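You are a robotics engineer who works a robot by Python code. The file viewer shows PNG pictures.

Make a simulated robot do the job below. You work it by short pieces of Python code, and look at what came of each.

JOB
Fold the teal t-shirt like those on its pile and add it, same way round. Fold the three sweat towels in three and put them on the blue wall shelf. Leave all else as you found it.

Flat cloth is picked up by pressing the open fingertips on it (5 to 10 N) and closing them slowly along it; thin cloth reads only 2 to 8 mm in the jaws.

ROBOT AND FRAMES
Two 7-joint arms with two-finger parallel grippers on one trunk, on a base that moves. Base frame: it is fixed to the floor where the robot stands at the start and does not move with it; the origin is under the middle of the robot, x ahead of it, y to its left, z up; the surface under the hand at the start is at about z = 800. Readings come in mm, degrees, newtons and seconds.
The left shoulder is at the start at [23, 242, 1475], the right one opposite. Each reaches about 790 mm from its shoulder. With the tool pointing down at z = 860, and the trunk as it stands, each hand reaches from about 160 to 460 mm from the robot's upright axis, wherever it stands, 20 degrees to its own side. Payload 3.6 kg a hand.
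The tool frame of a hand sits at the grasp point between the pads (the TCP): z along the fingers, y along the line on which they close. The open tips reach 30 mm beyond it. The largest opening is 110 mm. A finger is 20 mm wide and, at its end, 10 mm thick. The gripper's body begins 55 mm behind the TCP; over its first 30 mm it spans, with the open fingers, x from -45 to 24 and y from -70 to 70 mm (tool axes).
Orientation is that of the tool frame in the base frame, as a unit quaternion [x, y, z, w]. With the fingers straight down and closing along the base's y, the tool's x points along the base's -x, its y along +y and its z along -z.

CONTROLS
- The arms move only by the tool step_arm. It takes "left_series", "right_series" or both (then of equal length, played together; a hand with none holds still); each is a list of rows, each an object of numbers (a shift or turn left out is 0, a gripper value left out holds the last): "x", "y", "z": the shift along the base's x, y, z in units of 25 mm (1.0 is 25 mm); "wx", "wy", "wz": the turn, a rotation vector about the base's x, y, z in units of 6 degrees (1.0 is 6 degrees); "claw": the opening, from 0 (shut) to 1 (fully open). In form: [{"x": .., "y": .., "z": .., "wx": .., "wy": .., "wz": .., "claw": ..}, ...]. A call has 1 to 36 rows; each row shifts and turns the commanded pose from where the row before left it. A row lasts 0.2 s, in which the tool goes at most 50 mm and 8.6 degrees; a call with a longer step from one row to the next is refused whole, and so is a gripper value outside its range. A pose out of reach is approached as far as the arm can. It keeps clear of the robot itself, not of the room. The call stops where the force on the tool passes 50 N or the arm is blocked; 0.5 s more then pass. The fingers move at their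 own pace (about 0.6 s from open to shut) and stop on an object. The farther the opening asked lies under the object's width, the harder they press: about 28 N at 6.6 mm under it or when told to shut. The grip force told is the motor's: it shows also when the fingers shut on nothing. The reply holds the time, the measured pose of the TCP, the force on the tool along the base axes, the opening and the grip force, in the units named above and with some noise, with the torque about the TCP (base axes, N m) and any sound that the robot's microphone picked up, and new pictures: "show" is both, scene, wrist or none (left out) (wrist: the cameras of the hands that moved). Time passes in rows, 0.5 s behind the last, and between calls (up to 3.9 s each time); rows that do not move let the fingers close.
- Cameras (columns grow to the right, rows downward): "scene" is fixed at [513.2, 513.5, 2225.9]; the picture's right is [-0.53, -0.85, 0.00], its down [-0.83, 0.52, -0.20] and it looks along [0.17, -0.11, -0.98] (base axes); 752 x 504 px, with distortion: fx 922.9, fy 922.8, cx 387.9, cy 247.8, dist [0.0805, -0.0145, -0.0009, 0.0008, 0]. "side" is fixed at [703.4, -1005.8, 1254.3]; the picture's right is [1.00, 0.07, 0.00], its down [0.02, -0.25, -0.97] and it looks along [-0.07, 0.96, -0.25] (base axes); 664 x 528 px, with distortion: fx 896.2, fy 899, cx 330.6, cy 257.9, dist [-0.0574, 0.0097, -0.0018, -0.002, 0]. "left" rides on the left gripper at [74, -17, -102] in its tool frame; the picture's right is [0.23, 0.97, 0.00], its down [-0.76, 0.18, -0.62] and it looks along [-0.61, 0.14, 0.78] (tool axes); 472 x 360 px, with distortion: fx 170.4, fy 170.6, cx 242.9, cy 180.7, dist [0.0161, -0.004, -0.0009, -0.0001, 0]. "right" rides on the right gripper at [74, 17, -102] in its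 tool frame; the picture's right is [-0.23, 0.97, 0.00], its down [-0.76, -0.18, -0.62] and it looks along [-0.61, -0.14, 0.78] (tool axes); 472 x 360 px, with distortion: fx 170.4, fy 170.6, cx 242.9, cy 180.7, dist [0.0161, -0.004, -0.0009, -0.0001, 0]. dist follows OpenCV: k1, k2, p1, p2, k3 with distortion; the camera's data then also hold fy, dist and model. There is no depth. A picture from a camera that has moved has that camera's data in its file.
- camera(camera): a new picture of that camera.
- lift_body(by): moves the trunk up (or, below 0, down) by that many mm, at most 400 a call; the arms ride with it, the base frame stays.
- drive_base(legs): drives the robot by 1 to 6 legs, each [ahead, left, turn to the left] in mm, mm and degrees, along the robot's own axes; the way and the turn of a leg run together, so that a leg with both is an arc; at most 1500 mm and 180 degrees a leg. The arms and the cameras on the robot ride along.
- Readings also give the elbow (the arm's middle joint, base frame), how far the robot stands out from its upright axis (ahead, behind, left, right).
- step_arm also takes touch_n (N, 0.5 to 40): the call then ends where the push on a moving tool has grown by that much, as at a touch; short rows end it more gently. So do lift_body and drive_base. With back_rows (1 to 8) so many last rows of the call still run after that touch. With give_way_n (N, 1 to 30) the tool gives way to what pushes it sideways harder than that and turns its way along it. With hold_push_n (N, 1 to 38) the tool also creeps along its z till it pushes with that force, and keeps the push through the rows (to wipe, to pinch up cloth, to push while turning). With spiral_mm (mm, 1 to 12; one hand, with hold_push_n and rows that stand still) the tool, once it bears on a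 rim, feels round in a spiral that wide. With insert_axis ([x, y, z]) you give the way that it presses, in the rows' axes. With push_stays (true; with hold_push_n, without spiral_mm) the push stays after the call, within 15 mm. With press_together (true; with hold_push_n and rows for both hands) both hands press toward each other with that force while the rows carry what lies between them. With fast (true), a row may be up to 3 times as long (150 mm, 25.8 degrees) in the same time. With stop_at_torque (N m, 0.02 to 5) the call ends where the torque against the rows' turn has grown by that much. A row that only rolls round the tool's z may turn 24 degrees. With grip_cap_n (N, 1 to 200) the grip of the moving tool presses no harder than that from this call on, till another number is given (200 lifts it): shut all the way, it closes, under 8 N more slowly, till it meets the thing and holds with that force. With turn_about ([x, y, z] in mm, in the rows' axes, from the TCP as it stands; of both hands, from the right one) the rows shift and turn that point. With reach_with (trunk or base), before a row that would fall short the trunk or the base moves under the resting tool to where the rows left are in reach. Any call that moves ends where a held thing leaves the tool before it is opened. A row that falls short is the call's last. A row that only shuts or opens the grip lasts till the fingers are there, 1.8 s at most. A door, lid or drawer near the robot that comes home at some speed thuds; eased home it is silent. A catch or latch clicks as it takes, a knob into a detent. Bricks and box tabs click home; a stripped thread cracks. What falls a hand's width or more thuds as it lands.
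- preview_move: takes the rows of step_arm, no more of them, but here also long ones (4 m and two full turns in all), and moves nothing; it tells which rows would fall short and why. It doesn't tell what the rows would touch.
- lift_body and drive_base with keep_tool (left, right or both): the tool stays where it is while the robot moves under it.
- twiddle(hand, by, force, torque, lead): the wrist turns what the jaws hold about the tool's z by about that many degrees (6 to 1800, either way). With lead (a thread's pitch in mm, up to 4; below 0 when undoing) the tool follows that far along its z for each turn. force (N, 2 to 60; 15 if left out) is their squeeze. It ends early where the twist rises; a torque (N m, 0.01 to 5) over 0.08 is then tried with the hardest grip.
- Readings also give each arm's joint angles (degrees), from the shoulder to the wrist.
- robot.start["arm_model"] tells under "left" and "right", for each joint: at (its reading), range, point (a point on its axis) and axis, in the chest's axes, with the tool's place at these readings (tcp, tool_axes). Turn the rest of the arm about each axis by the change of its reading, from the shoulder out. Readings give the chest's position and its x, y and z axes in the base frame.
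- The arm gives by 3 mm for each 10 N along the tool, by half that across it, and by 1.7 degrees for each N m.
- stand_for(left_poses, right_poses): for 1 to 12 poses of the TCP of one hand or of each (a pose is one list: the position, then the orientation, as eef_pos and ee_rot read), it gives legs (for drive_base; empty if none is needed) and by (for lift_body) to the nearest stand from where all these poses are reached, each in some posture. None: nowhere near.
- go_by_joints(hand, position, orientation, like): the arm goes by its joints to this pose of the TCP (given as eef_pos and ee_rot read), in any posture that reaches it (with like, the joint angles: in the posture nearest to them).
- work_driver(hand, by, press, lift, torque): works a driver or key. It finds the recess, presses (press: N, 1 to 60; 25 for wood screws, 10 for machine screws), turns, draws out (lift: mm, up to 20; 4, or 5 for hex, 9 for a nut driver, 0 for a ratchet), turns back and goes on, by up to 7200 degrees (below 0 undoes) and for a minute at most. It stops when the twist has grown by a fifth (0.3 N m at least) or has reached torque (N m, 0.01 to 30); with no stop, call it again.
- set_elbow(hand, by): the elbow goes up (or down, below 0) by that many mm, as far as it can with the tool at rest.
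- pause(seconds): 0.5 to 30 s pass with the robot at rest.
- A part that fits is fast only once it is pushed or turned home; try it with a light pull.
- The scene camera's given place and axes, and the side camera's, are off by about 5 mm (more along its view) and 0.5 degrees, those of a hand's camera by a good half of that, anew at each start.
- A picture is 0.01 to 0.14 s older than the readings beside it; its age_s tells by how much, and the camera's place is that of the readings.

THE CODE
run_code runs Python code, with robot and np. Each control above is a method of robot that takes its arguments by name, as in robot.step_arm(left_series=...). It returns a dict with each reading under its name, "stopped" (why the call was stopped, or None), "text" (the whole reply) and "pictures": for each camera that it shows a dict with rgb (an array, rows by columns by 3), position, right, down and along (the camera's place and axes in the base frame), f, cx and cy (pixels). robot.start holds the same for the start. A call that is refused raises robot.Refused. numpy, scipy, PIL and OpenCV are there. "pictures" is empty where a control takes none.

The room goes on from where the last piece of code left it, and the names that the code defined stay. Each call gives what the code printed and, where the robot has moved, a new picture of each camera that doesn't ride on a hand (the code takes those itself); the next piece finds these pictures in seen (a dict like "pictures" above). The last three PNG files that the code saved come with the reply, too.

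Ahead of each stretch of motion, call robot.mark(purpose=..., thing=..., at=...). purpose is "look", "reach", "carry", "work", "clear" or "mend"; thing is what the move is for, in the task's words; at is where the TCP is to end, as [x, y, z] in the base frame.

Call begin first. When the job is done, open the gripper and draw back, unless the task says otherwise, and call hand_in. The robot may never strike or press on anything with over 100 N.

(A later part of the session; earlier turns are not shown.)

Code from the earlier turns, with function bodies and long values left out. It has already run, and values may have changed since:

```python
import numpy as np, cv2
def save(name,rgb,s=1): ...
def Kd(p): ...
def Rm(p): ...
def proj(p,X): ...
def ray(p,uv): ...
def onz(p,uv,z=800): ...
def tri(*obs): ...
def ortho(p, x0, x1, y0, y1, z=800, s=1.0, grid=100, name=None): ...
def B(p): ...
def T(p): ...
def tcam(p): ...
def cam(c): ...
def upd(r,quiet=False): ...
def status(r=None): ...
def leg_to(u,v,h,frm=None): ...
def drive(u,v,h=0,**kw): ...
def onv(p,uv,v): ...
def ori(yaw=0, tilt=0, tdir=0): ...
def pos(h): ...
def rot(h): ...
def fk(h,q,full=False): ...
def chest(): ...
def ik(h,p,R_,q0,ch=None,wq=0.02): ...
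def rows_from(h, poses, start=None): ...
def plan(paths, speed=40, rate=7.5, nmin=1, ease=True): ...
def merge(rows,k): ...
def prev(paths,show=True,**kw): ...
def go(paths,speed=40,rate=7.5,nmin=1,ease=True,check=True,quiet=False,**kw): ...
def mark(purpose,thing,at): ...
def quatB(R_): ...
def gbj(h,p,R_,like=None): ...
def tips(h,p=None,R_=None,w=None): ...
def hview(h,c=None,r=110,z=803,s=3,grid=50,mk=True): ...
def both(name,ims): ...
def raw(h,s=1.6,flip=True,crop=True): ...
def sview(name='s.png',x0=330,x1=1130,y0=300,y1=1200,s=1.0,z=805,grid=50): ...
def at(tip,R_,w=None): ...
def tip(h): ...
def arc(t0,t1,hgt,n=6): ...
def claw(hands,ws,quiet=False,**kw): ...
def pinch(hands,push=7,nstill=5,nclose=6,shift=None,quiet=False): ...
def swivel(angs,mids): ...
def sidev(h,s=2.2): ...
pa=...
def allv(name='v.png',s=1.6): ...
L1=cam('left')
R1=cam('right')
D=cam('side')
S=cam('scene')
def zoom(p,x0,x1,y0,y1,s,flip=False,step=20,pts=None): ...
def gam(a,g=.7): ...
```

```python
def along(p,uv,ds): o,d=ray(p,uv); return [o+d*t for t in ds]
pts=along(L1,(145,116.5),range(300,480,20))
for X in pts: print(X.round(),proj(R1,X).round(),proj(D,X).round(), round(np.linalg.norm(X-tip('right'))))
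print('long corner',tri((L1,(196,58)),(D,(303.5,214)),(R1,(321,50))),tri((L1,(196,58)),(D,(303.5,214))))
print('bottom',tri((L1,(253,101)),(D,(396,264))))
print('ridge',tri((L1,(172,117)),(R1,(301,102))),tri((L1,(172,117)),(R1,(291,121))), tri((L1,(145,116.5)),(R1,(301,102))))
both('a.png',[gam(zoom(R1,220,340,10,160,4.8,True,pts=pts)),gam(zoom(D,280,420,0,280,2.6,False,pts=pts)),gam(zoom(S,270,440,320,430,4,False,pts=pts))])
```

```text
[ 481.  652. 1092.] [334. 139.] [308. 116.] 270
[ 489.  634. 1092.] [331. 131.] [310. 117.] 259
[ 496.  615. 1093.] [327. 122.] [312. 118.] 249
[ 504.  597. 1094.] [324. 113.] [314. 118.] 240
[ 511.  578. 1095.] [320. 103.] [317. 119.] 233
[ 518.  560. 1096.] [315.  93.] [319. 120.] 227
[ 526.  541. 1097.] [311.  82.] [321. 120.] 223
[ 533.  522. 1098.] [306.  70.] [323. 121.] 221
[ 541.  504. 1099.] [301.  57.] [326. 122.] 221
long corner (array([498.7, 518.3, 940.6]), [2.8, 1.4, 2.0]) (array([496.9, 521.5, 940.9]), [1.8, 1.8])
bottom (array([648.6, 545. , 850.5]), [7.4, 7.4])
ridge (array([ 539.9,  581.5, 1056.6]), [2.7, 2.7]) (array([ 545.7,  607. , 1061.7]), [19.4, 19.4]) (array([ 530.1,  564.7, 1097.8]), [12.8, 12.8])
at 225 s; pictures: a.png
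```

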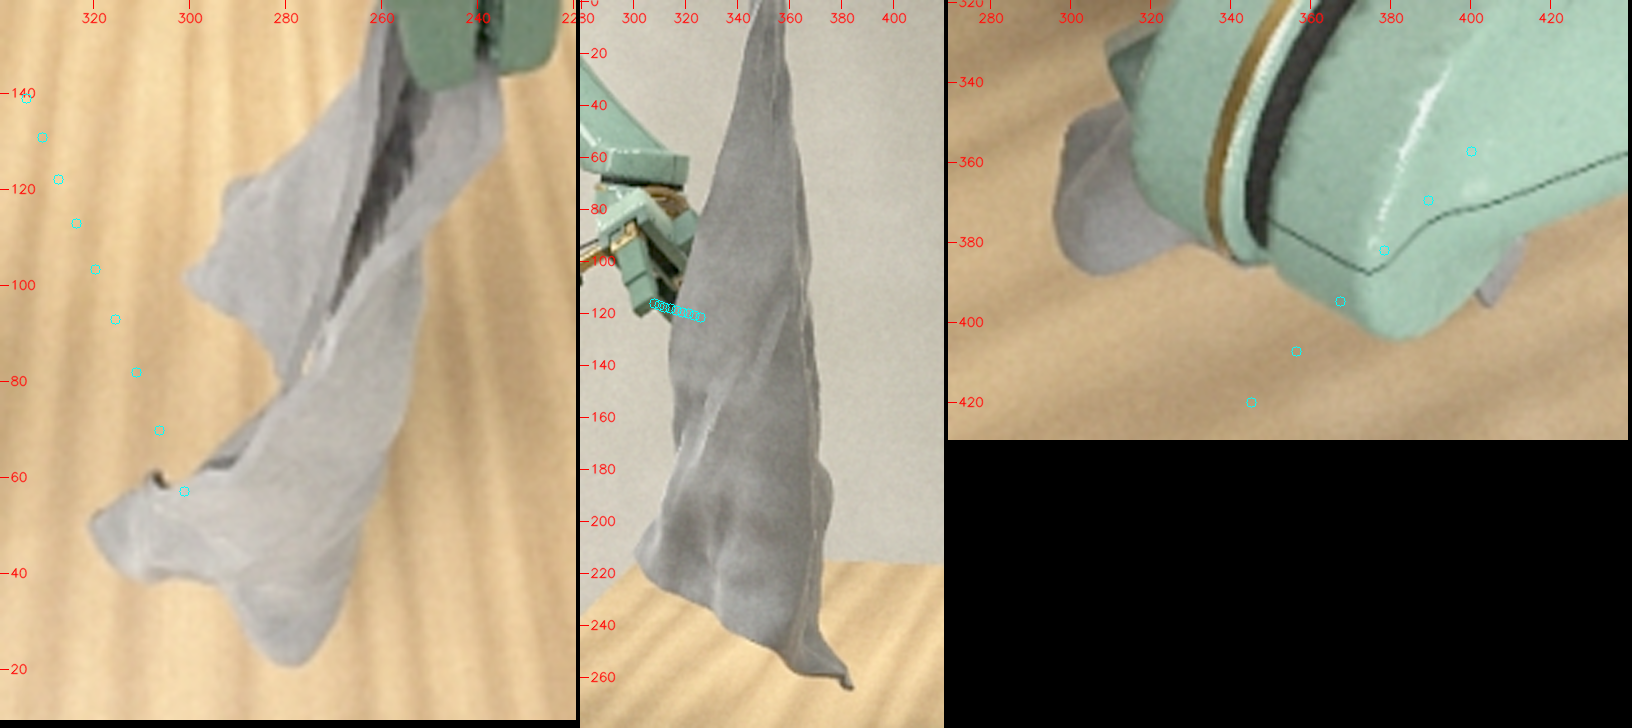

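```python
mark('reach','grey sweat towel corner',[530,572,1105])
pa={'right':[at([588,539,1311],ori(35,15,-30))],'left':[at([470,660,1108],ori(-55,78,-55),50)]}
go(pa,speed=30,rate=6)
upd(robot.pause(seconds=1.0),True)
L1=cam('left');R1=cam('right');D=cam('side')
both('a.png',[gam(zoom(L1,120,360,0,230,3.6,True)),gam(zoom(R1,220,340,10,160,4.8,True))])
```

```text
t=228.1 stop=None 
 left: p=[ 452.6  683.7 1115.4] z=[ 0.56 -0.8  -0.21] y=[ 0.82  0.57 -0.  ] F=[-0.6 -0.7  0.7] w=51.3 g=0.1 elb=[ 261. 1097. 1249.] q=[34, 57, -86, 128, 119, 23, -88]
 right: p=[ 581.6  543.7 1339.6] z=[ 0.22 -0.13 -0.97] y=[-0.55  0.8  -0.23] F=[-0.6 -0.4 -0.9] w=2.7 g=19.8 elb=[ 456.  293. 1483.] q=[105, 19, -86, 96, 134, -126, 86]
 base u,v,h=129,605,0.1 chest=[ 139.  608. 1410.] cz=[0.02 0.   1.  ] travel=[-523.0, 240.0] out=[490.0, 320.0, 550.0, 370.0]
at 229 s; pictures: scene, side, a.png
```

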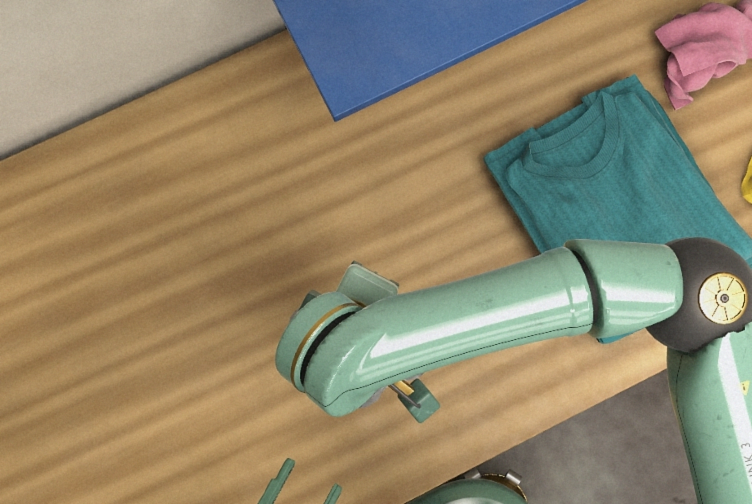

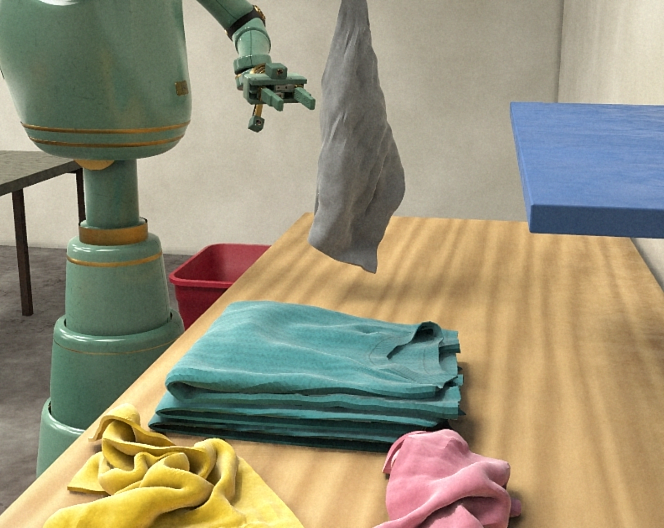

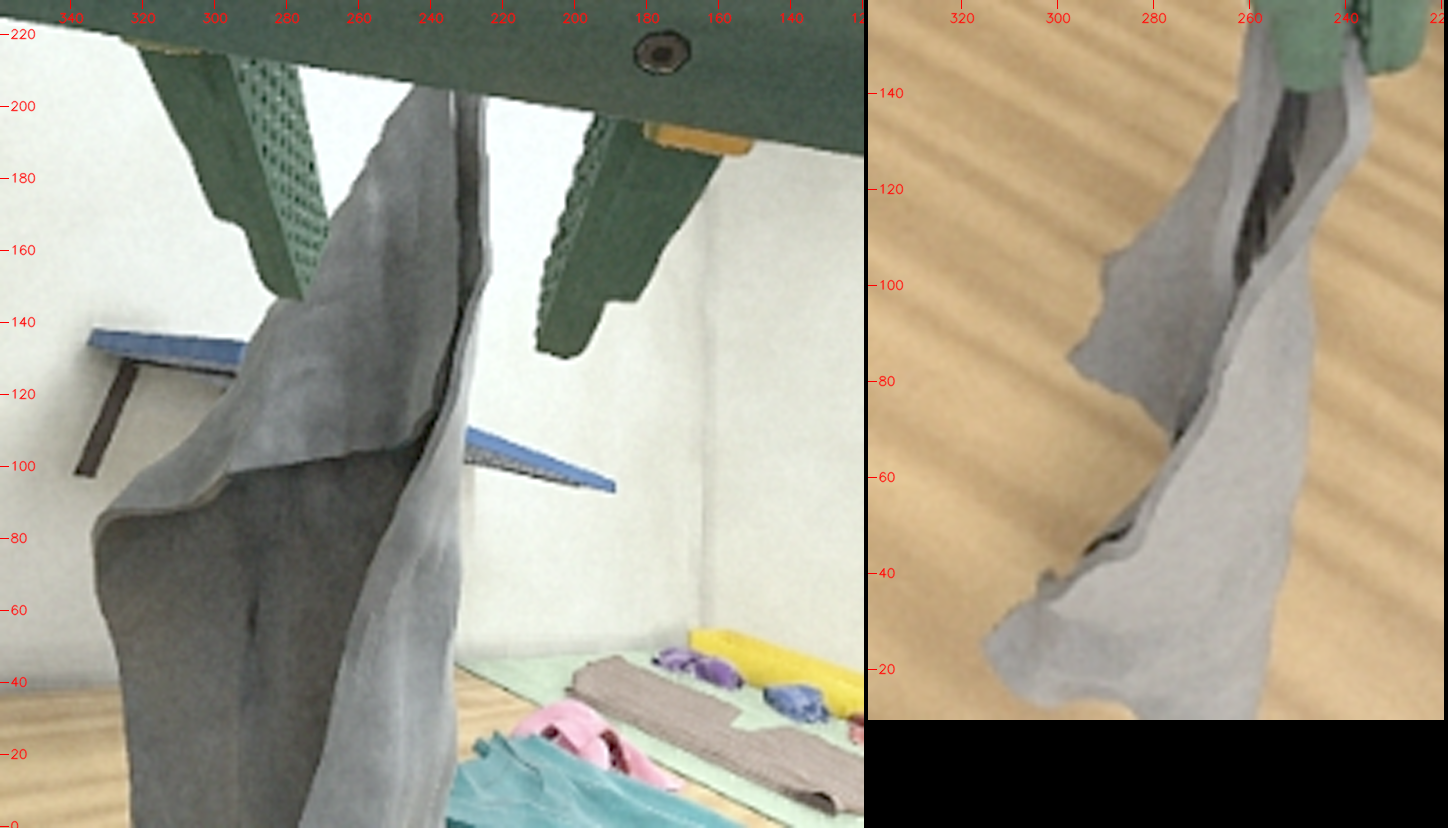

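```python
pts=along(L1,(240,111),range(200,300,15))
for X in pts: print(X.round(),proj(R1,X).round(),proj(D,X).round(), round(np.linalg.norm(X-tip('right'))))
print('ridge',tri((L1,(333,80)),(R1,(297.5,85))),tri((L1,(297,98)),(R1,(297.5,85))),tri((L1,(333,80)),(D,(405,188))))
p2=along(L1,(260,70),range(170,280,15))
both('a.png',[gam(zoom(L1,210,290,70,170,8,True,step=10)),gam(zoom(R1,250,330,10,110,8,True,pts=pts,step=10)),gam(zoom(D,290,360,80,180,4,False,pts=pts))])
```

```text
[ 495.  611. 1078.] [346.  25.] [311. 127.] 261
[ 504.  600. 1079.] [334.  29.] [315. 127.] 254
[ 513.  588. 1080.] [322.  33.] [319. 127.] 247
[ 522.  576. 1081.] [311.  36.] [323. 127.] 241
[ 531.  564. 1082.] [301.  40.] [327. 128.] 237
[ 540.  552. 1083.] [290.  43.] [331. 128.] 233
[ 549.  540. 1084.] [281.  47.] [335. 128.] 230
ridge (array([ 611.5,  620.6, 1014.8]), [13.6, 13.6]) (array([ 594.7,  602.7, 1048.3]), [0.6, 0.6]) (array([667.6, 598.1, 993.3]), [16.6, 16.6])
at 229 s; pictures: a.png
```

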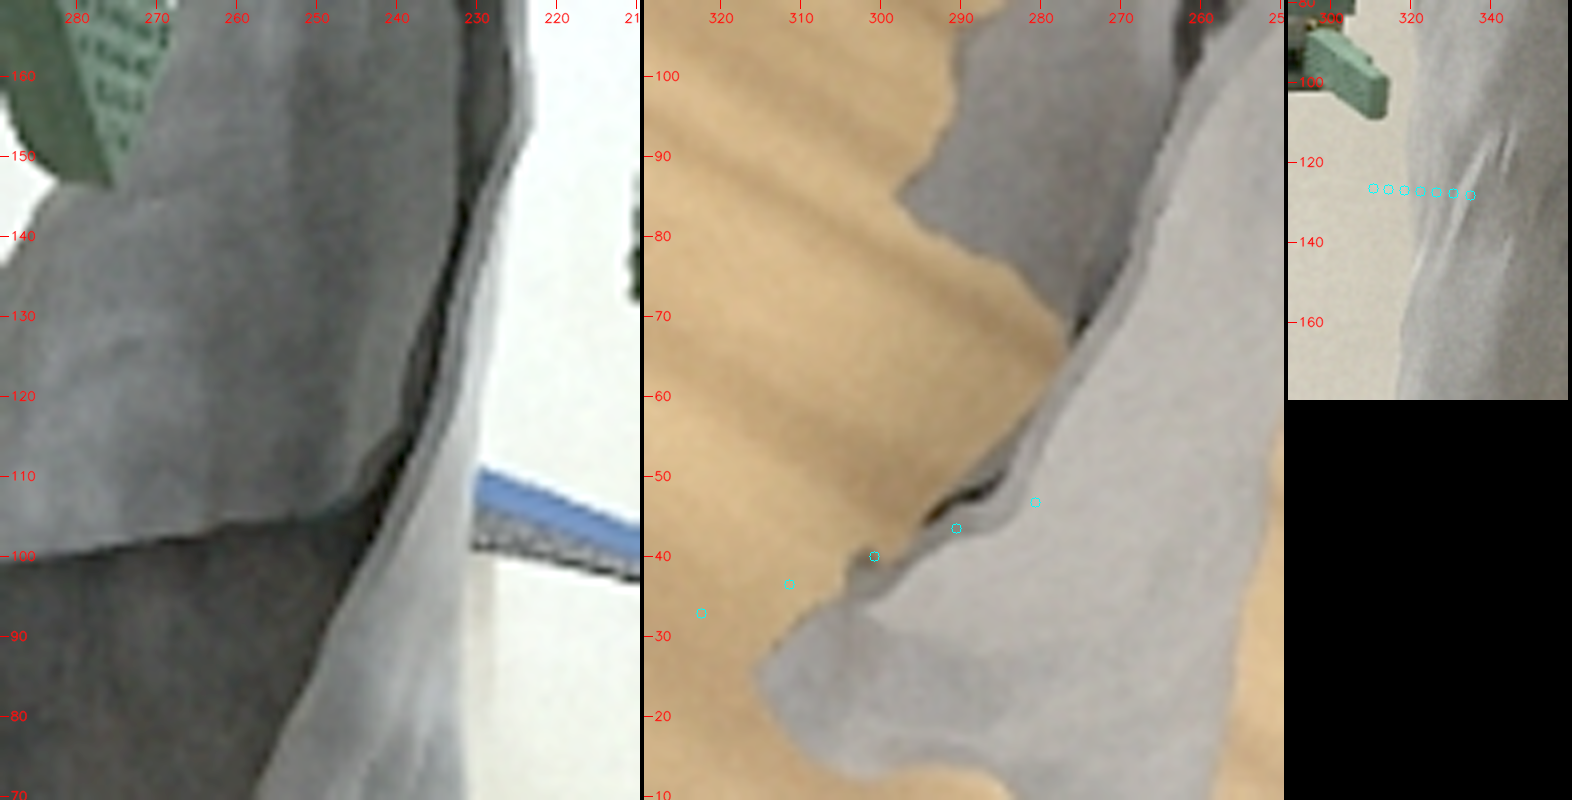

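```python
def onpoly(p,uv,q,poly,rng=(120,450)):
    o,d=ray(p,uv); ts=np.arange(*rng,1.); X=o+np.outer(ts,d); U=proj(q,X); poly=np.array(poly,float)
    P_=np.vstack([np.linspace(poly[i],poly[i+1],30) for i in range(len(poly)-1)])
    dd=np.linalg.norm(U[:,None]-P_[None],axis=2).min(1); i=dd.argmin(); return X[i].round(),round(dd[i],1)
C=np.array([537,556,1089.]); dd=np.array([.574,-.819,0]); ss=np.array([.819,.574,0])
wrap=[(252,108),(262,98),(268,78),(277,62),(284,48),(288,45),(293,43),(302,35),(310,32),(315,24)]
for uv in [(226,152),(232,133),(237,114),(243,99),(250,86),(257,69),(265,45),(272,15)]:
    X,e=onpoly(L1,uv,R1,wrap); print('wrap',uv,X,e,'d,s',round((X-C)@dd),round((X-C)@ss))
flap=[(297.5,85),(293,80),(284,76),(277,66),(280,59),(287,51),(294,44)]
for uv in [(239.5,116),(245,107),(252,105),(265,103),(280,100),(297,98)]:
    X,e=onpoly(L1,uv,R1,flap); print('flap',uv,X,e,'d,s',round((X-C)@dd),round((X-C)@ss))
```

```text
wrap (226, 152) [ 535.  544. 1151.] 0.1 d,s 9 -9
wrap (232, 133) [ 533.  553. 1116.] 0.1 d,s 0 -5
wrap (237, 114) [ 531.  559. 1087.] 0.2 d,s -6 -3
wrap (243, 99) [ 535.  560. 1067.] 0.1 d,s -4 1
wrap (250, 86) [ 548.  553. 1048.] 0.1 d,s 9 7
wrap (257, 69) [ 555.  552. 1026.] 0.1 d,s 14 12
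wrap (265, 45) [555. 557. 999.] 0.0 d,s 10 15
wrap (272, 15) [545. 569. 974.] 0.0 d,s -6 14
flap (239.5, 116) [ 537.  557. 1090.] 0.4 d,s -1 1
flap (245, 107) [ 545.  556. 1076.] 0.2 d,s 5 7
flap (252, 105) [ 563.  549. 1072.] 0.2 d,s 21 17
flap (265, 103) [ 582.  556. 1065.] 0.3 d,s 26 37
flap (280, 100) [ 589.  579. 1056.] 0.2 d,s 11 56
flap (297, 98) [ 595.  603. 1048.] 0.6 d,s -5 74
at 229 s; pictures: none, as the robot has not moved
```

```python
def W(d,s,z): p=C+d*dd+s*ss; p[2]=z; return p
RL=ori(-55,85,-55)
go({'left':[at(W(-40,30,1050),RL,14),at(W(17,30,1048),RL,14),at(W(18,19,1056),RL,22),at(W(18,10,1059),RL,34)]},speed=14)
L1=cam('left');R1=cam('right');D=cam('side')
both('a.png',[gam(zoom(L1,170,330,70,220,5,True)),gam(zoom(R1,230,340,0,130,5.8,True))])
```

```text
t=234.8 stop=None 
 left: p=[ 537.9  571.1 1062. ] z=[ 0.57 -0.82 -0.08] y=[0.82 0.57 0.  ] F=[-0.6 -0.6  0.5] w=34.3 g=0.2 elb=[ 267.  958. 1137.] q=[21, 25, -63, 96, 80, 4, -53]
 right: p=[ 581.7  543.7 1339.6] z=[ 0.22 -0.13 -0.97] y=[-0.55  0.8  -0.23] F=[-0.8 -0.4 -0.8] w=2.7 g=19.3 elb=[ 456.  293. 1483.] q=[105, 19, -86, 96, 134, -126, 86]
 base u,v,h=129,605,0.1 chest=[ 139.  607. 1410.] cz=[0.02 0.   1.  ] travel=[-523.0, 240.0] out=[490.0, 320.0, 420.0, 370.0]
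at 235 s; pictures: scene, side, a.png
```

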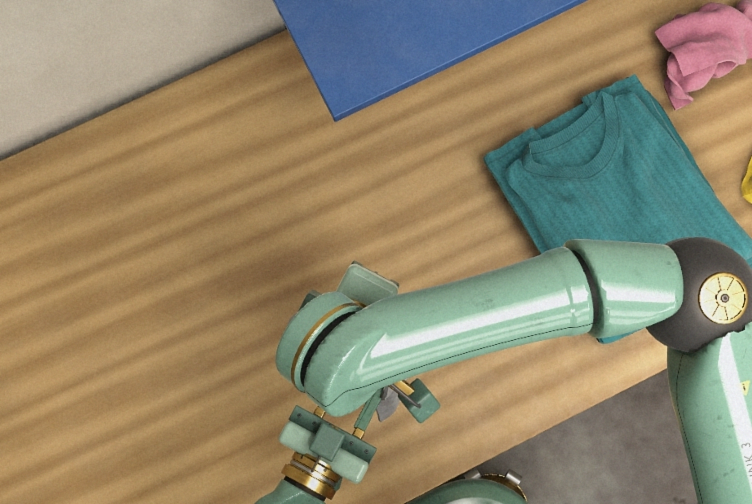

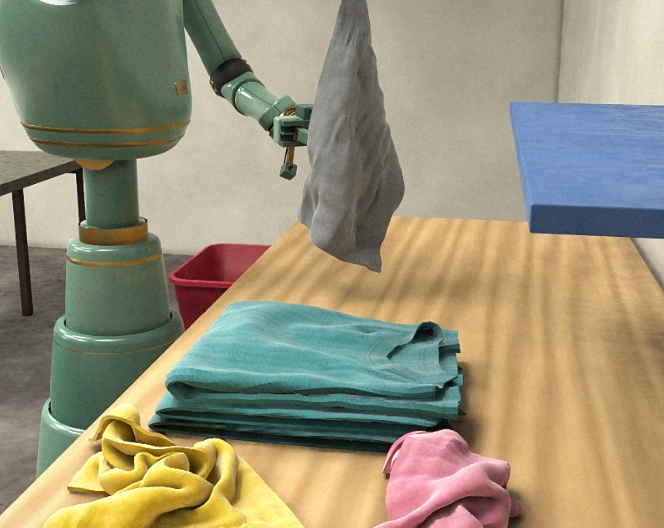

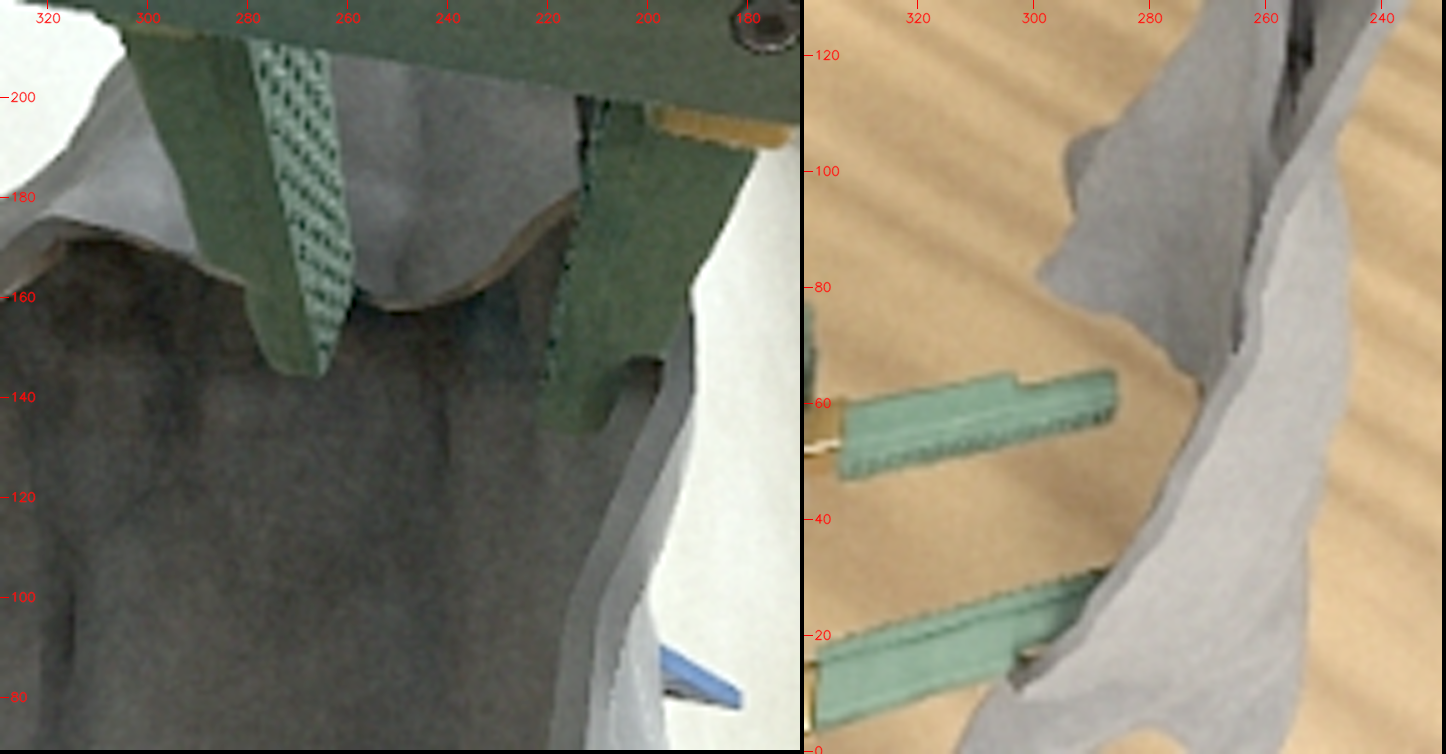

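```python
go({'left':[at(W(20,-16,1057),ori(-45,85,-45),40)]},speed=12)
L1=cam('left');R1=cam('right');D=cam('side')
both('a.png',[gam(zoom(L1,170,330,70,220,5,True)),gam(zoom(R1,220,340,0,130,5.8,True))])
```

```text
t=237.4 stop=None 
 left: p=[ 514.8  551.3 1058.7] z=[ 0.7  -0.7  -0.09] y=[ 0.71  0.71 -0.  ] F=[-1.  -0.1  0.7] w=40.2 g=0.0 elb=[ 144.  850. 1096.] q=[-6, 3, -35, 99, 57, -15, -51]
 right: p=[ 581.7  543.6 1339.6] z=[ 0.22 -0.12 -0.97] y=[-0.55  0.8  -0.23] F=[-0.6 -0.5 -1.1] w=2.7 g=20.1 elb=[ 456.  293. 1483.] q=[105, 19, -86, 96, 134, -126, 86]
 base u,v,h=129,605,0.1 chest=[ 139.  607. 1409.] cz=[0.02 0.   1.  ] travel=[-523.0, 240.0] out=[490.0, 320.0, 310.0, 370.0]
at 238 s; pictures: scene, side, a.png
```

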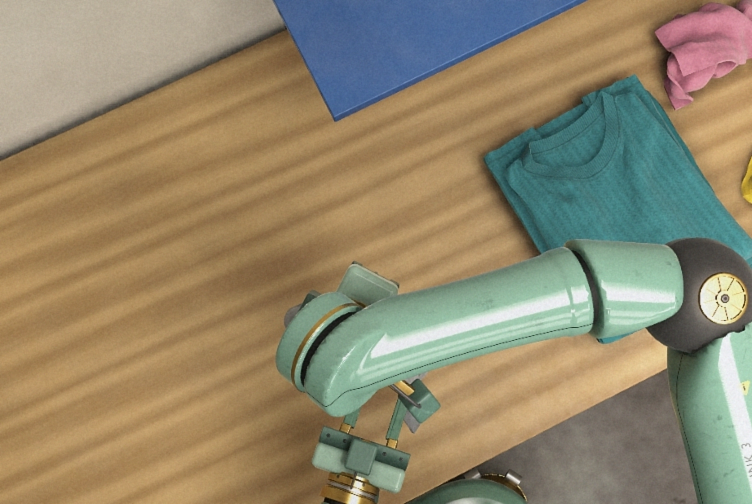

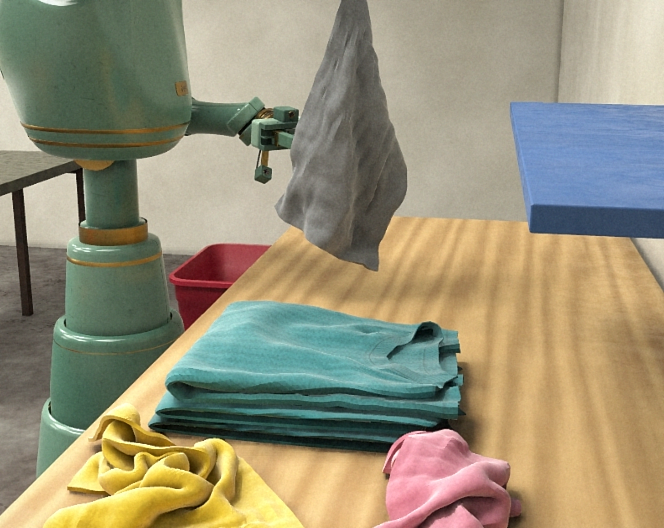

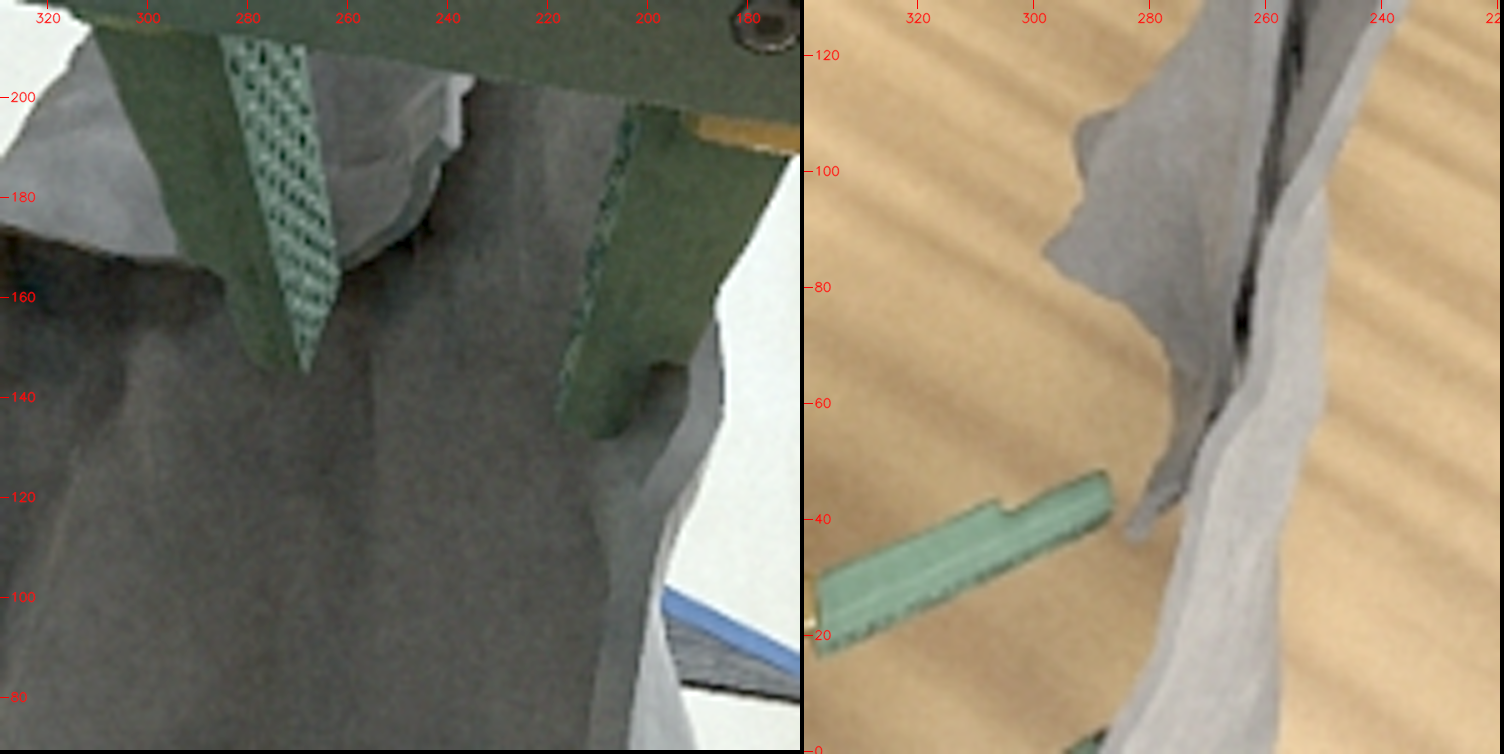

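```python
Cn,e=tri((L1,(238,190)),(R1,(283,37))); print(Cn,e,tri((L1,(262,165)),(R1,(277,66))))
def intool(h,X): return rot(h).inv().apply(np.array(X)-tip(h)).round(1)
print(intool('left',Cn), intool('left',tri((L1,(262,165)),(R1,(277,66)))[0]), tip('left'))
```

```text
[ 536.3  536.6 1091.9] [0.9, 0.9] (array([ 572.6,  541. , 1073.6]), [8.5, 8.5])
[-35.5   4.7  -7.6] [-19.5  33.6  16.5] [ 535.86948967  530.12946491 1055.89188856]
at 238 s; pictures: none, as the robot has not moved
```

```python
Rl=rot('left'); tgt=tip('left')+Rl.apply([-39,7,13])
go({'left':[at(tip('left')+Rl.apply([-25,2,4]),Rl,40),at(tgt,Rl,38)]},speed=14,quiet=True)
L1=cam('left')
claw(['left'],[24,10,0,0])
L2=cam('left');R1=cam('right')
both('a.png',[gam(zoom(L1,170,330,70,220,3.5,True)),gam(zoom(L2,170,330,70,220,3.5,True)),gam(zoom(R1,220,340,0,130,4,True))])
```

```text
t=247.0 stop=None 
 left: p=[ 531.4  544.1 1096.7] z=[ 0.7  -0.71 -0.09] y=[ 0.71  0.71 -0.  ] F=[-0.8 -0.2  0.6] w=3.0 g=6.1 elb=[ 147.  821. 1097.] q=[-5, -2, -31, 104, 49, -25, -41]
 right: p=[ 581.6  543.6 1339.6] z=[ 0.22 -0.13 -0.97] y=[-0.55  0.8  -0.23] F=[-0.6 -0.5 -1. ] w=2.7 g=19.7 elb=[ 456.  293. 1483.] q=[105, 19, -86, 96, 134, -126, 86]
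 base u,v,h=129,605,0.1 chest=[ 139.  607. 1409.] cz=[0.02 0.   1.  ] travel=[-523.0, 240.0] out=[490.0, 320.0, 300.0, 370.0]
at 247 s; pictures: scene, side, a.png
```

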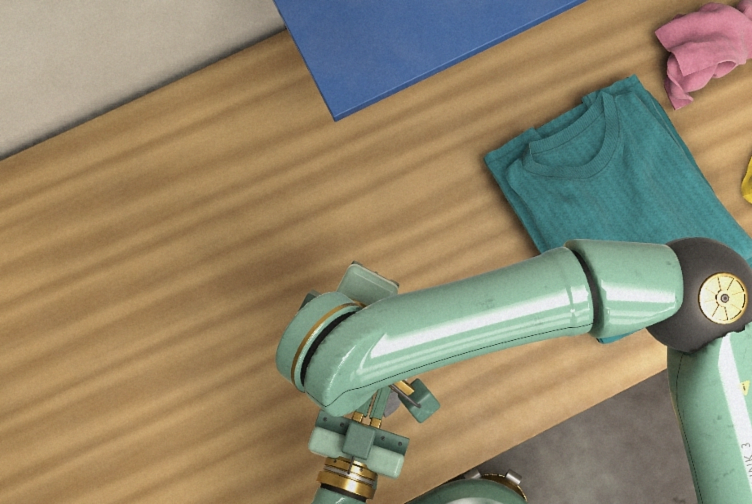

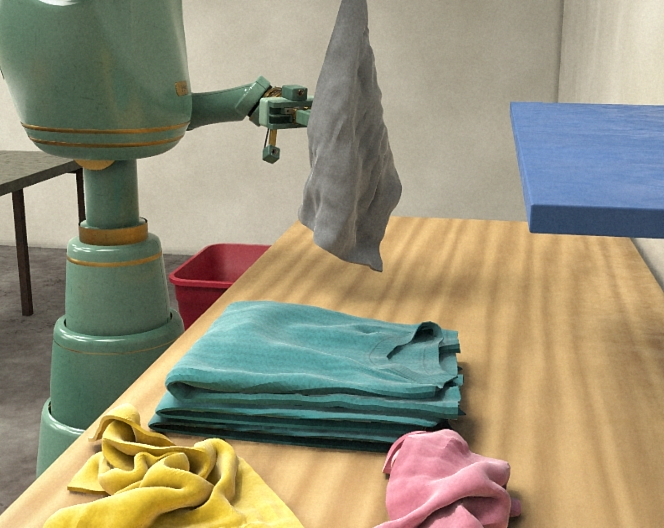

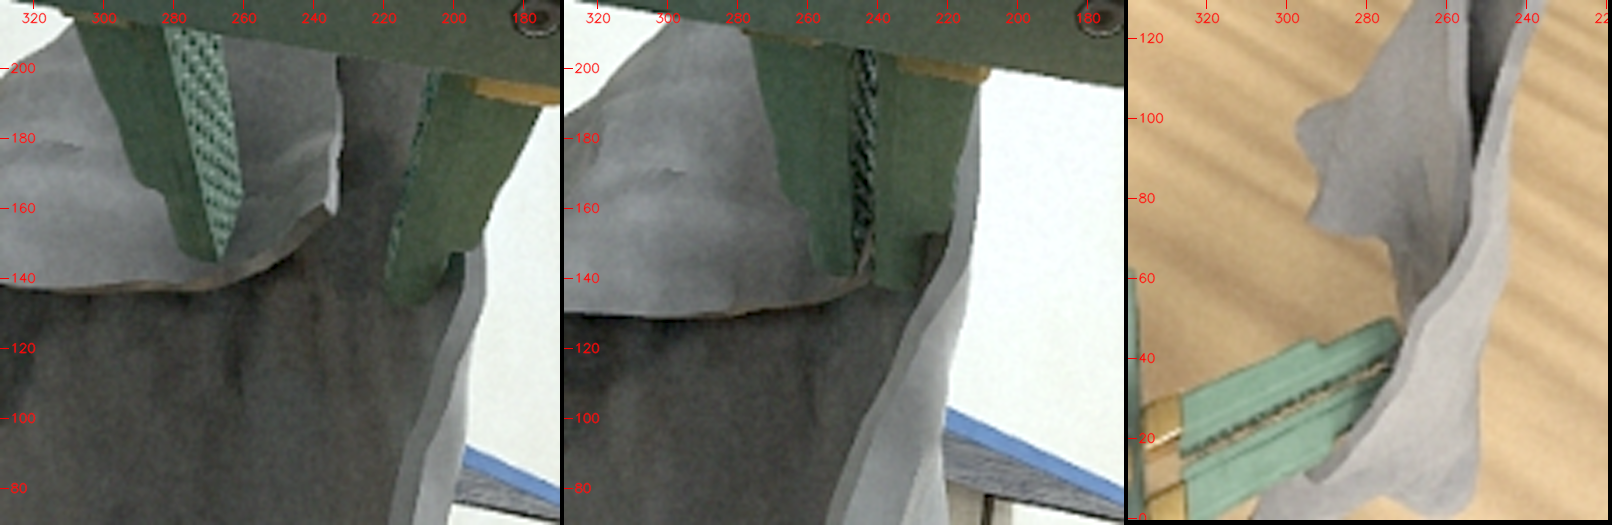

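```python
mark('work','grey sweat towel',[660,545,1260])
def pairpath(mids,dirs,dist):
    out=[]
    for m,d in zip(mids,dirs):
        d=np.array(d,float); d/=np.linalg.norm(d); m=np.array(m,float); out.append((m+d*dist/2,m-d*dist/2))
    return out
pp=pairpath([(580,540,1205),(620,545,1220),(660,545,1232)],[(-.25,.45,-.85),(-.12,.86,-.48),(0,1,0)],216)
pa={'left':[at(pp[0][0],ori(-58,66,-48)),at(pp[1][0],ori(-74,40,-40)),at(pp[2][0],ori(-90,18,0))],
    'right':[at(pp[0][1],ori(52,16,-5)),at(pp[1][1],ori(72,20,20)),at(pp[2][1],ori(90,24,40))]}
go(pa,speed=26,rate=6.5)
upd(robot.pause(seconds=0.8),True)
both('b.png',[gam(sidev('left',1.8)),gam(sidev('right',1.8))])
D=cam('side'); save('c.png',gam(D['rgb'][0:300,300:480]),3.2)
```

```text
t=250.5 stop=None 
 left: p=[ 650.2  653.9 1260.1] z=[ 0.31  0.   -0.95] y=[0.95 0.   0.31] F=[0.1 0.  0.3] w=2.7 g=6.5 elb=[ 438.  837. 1275.] q=[62, 1, -40, 87, 101, -161, 28]
 right: p=[ 650.6  428.8 1259.1] z=[ 0.32  0.26 -0.91] y=[-0.95  0.05 -0.32] F=[ 0.3 -0.3 -0.3] w=2.7 g=19.5 elb=[ 403.  194. 1313.] q=[65, 38, -49, 100, 105, -113, -3]
 base u,v,h=129,605,0.1 chest=[ 139.  607. 1410.] cz=[ 0.02 -0.    1.  ] travel=[-523.0, 240.0] out=[560.0, 320.0, 310.0, 490.0]
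at 252 s; pictures: scene, side, b.png, c.png
```

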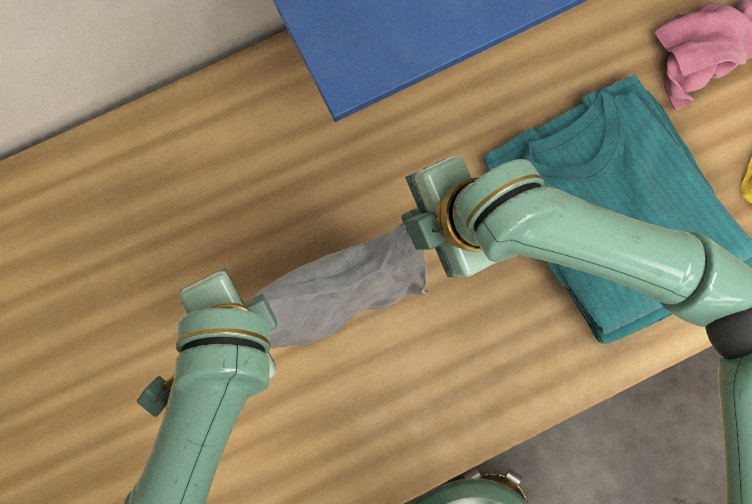

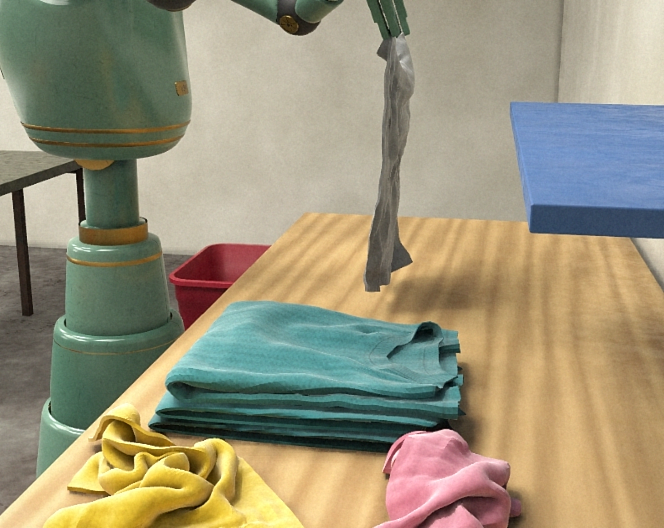

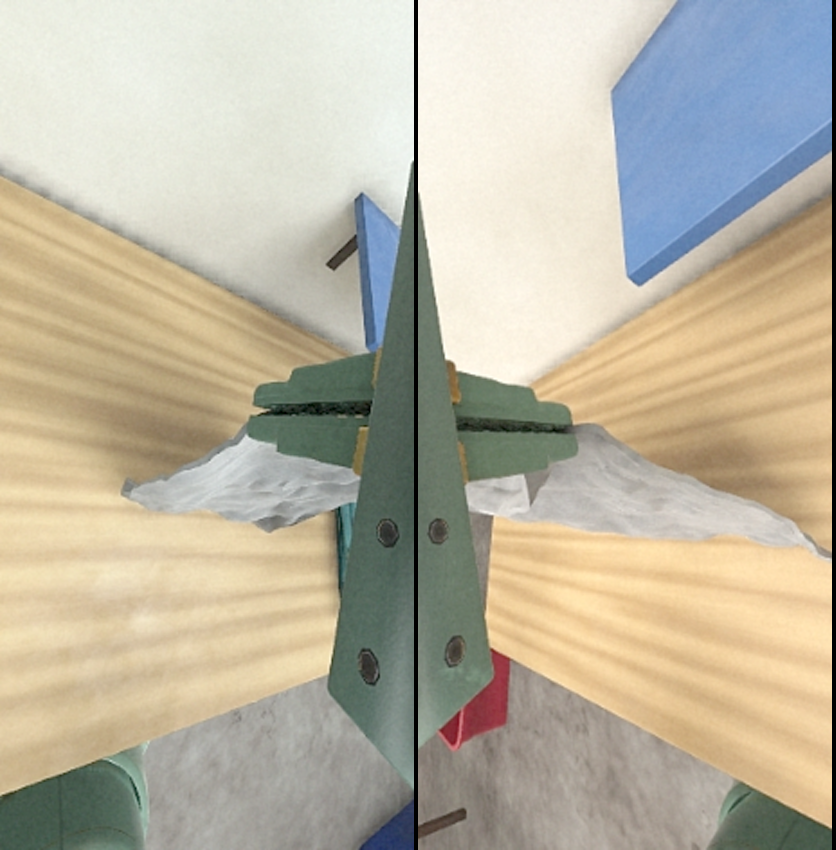

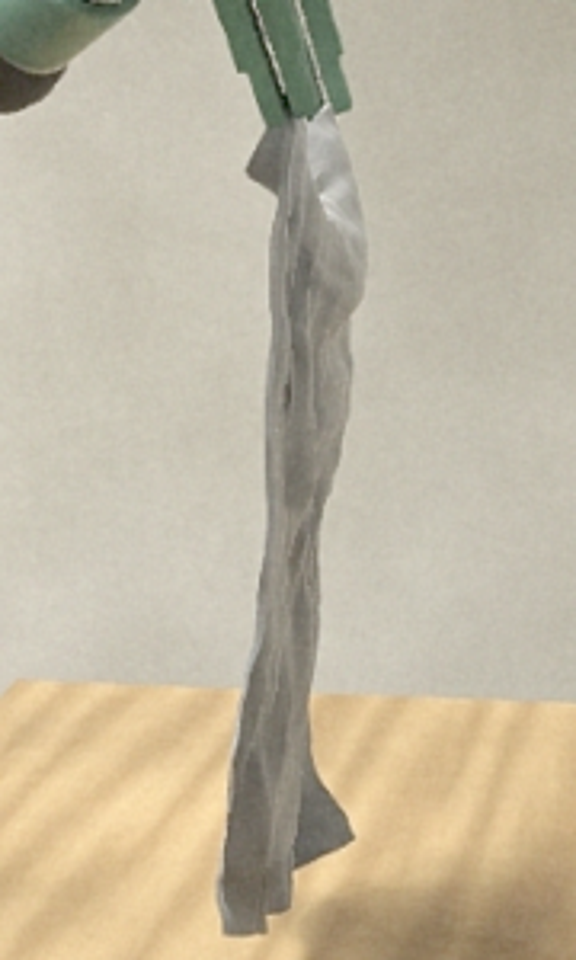

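```python
status()
ps=cam('scene'); pd=cam('side')
save('a.png',ps['rgb'],2); save('b.png',pd['rgb'],2)
```

```text
t=251.3 stop=None 
 left: p=[ 650.2  654.2 1260.5] z=[ 0.32 -0.   -0.95] y=[ 0.95 -0.    0.32] F=[-0.2 -0.   0. ] w=2.7 g=6.1 elb=[ 438.  837. 1275.] q=[62, 1, -40, 87, 102, -161, 28]
 right: p=[ 650.6  428.9 1259.2] z=[ 0.32  0.26 -0.91] y=[-0.95  0.05 -0.32] F=[ 0.4 -0.1 -0.4] w=2.7 g=19.2 elb=[ 403.  194. 1313.] q=[65, 38, -49, 100, 105, -113, -3]
 base u,v,h=129,605,0.1 chest=[ 139.  607. 1410.] cz=[ 0.02 -0.    1.  ] travel=[-523.0, 240.0] out=[560.0, 320.0, 310.0, 490.0]
at 254 s; pictures: a.png, b.png
```

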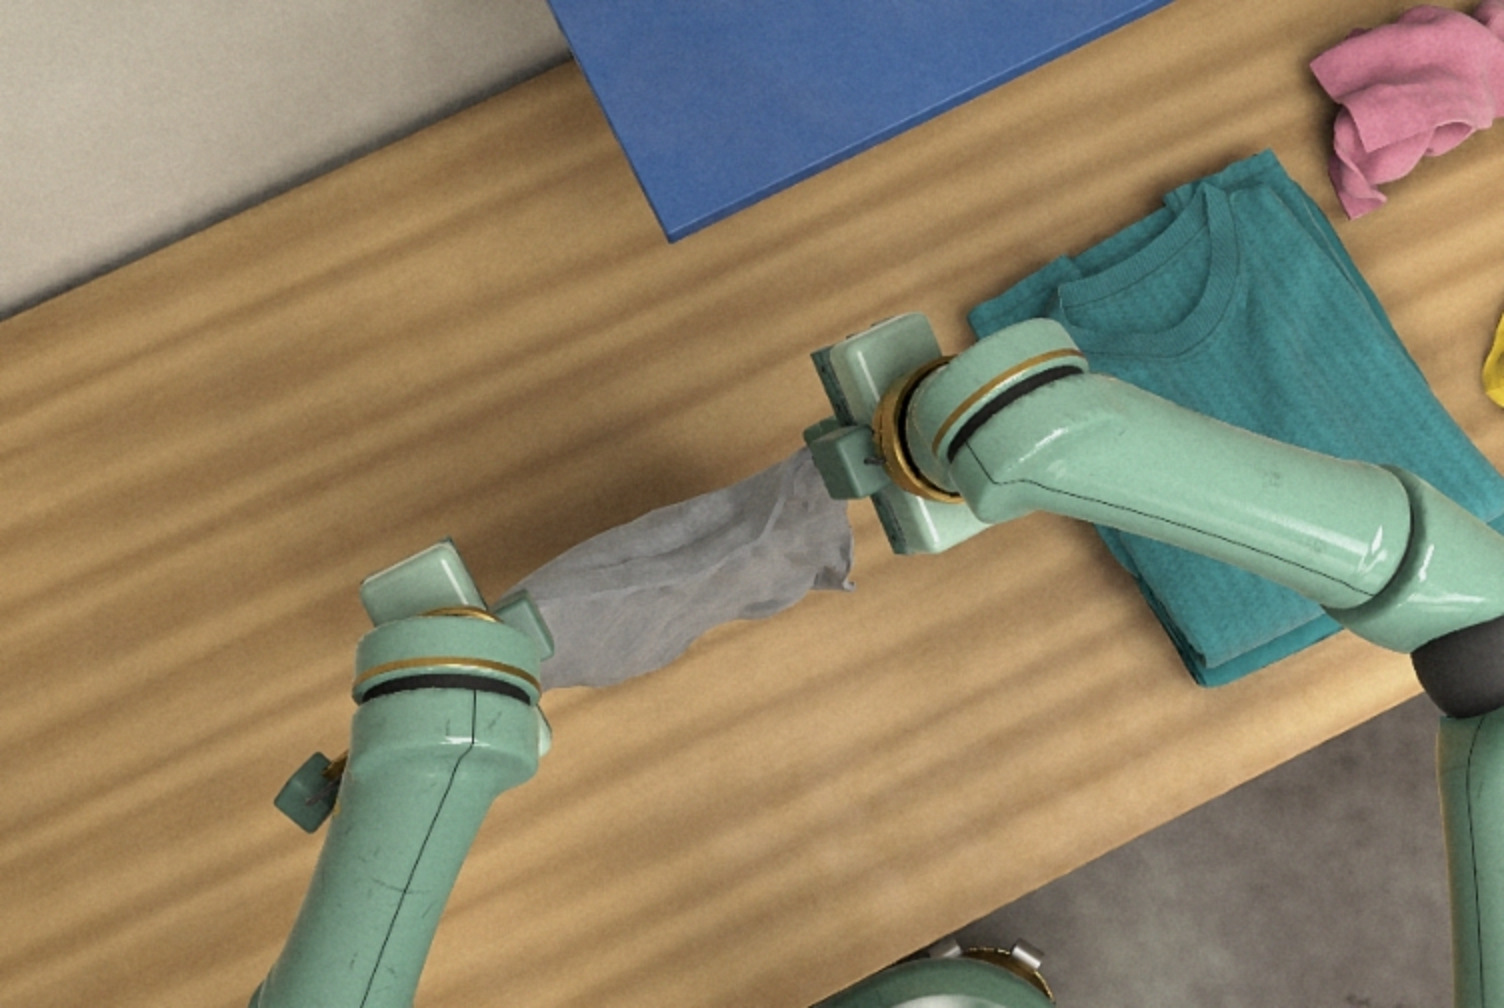

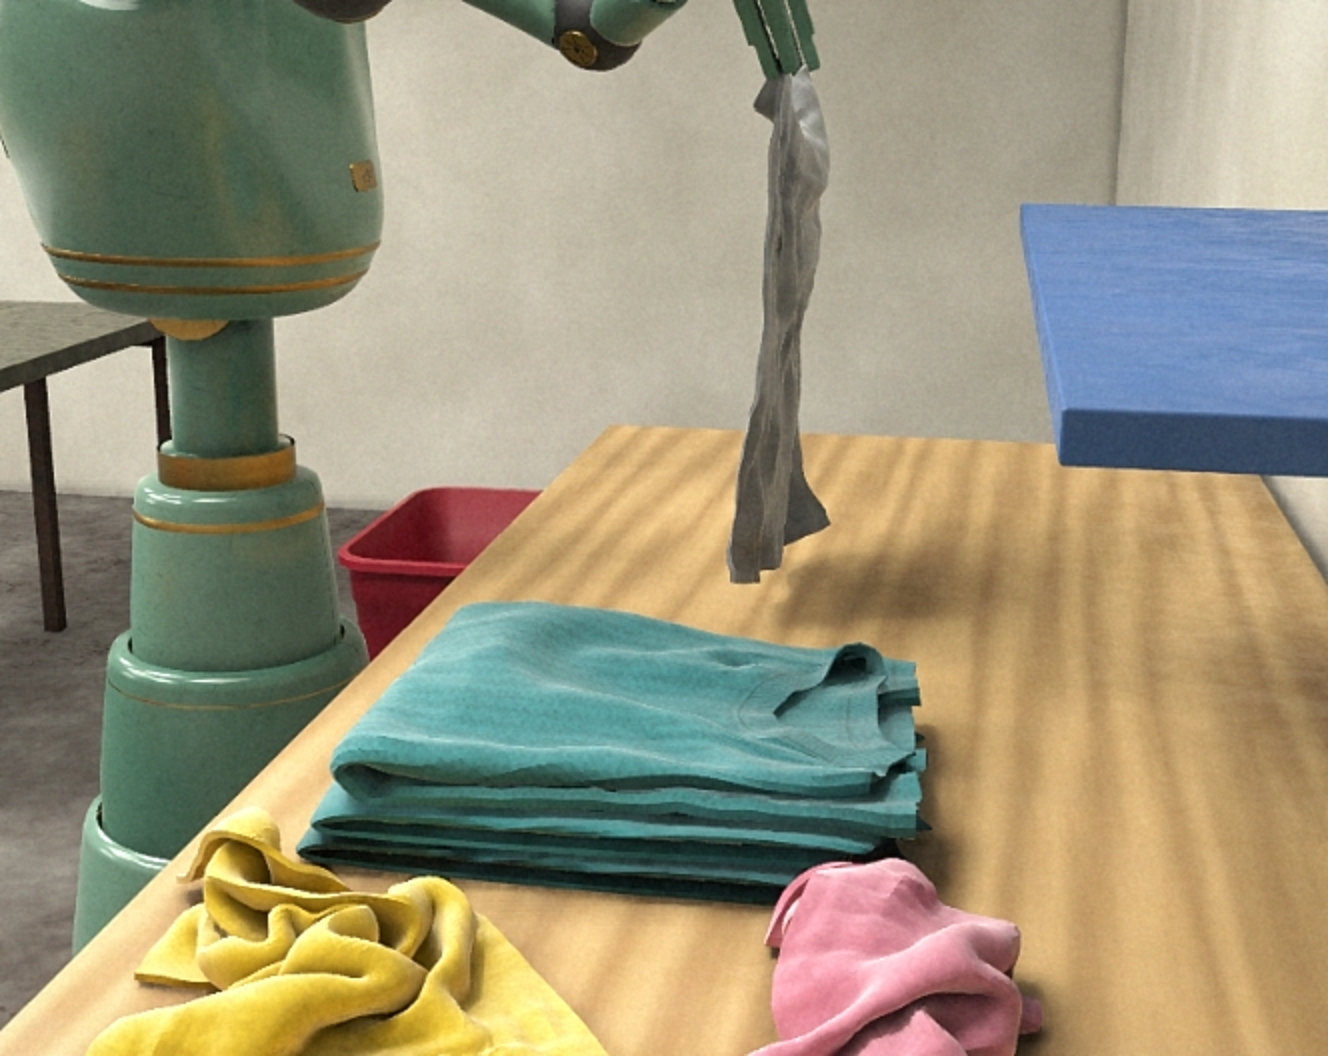

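```python
both('a.png',[raw('left',2,crop=False),raw('right',2,crop=False)])
save('b.png',zoom(cam('scene'),220,460,200,370,5))
save('c.png',zoom(cam('side'),330,470,0,310,3.5))
```

```text
at 254 s; pictures: a.png, b.png, c.png
```

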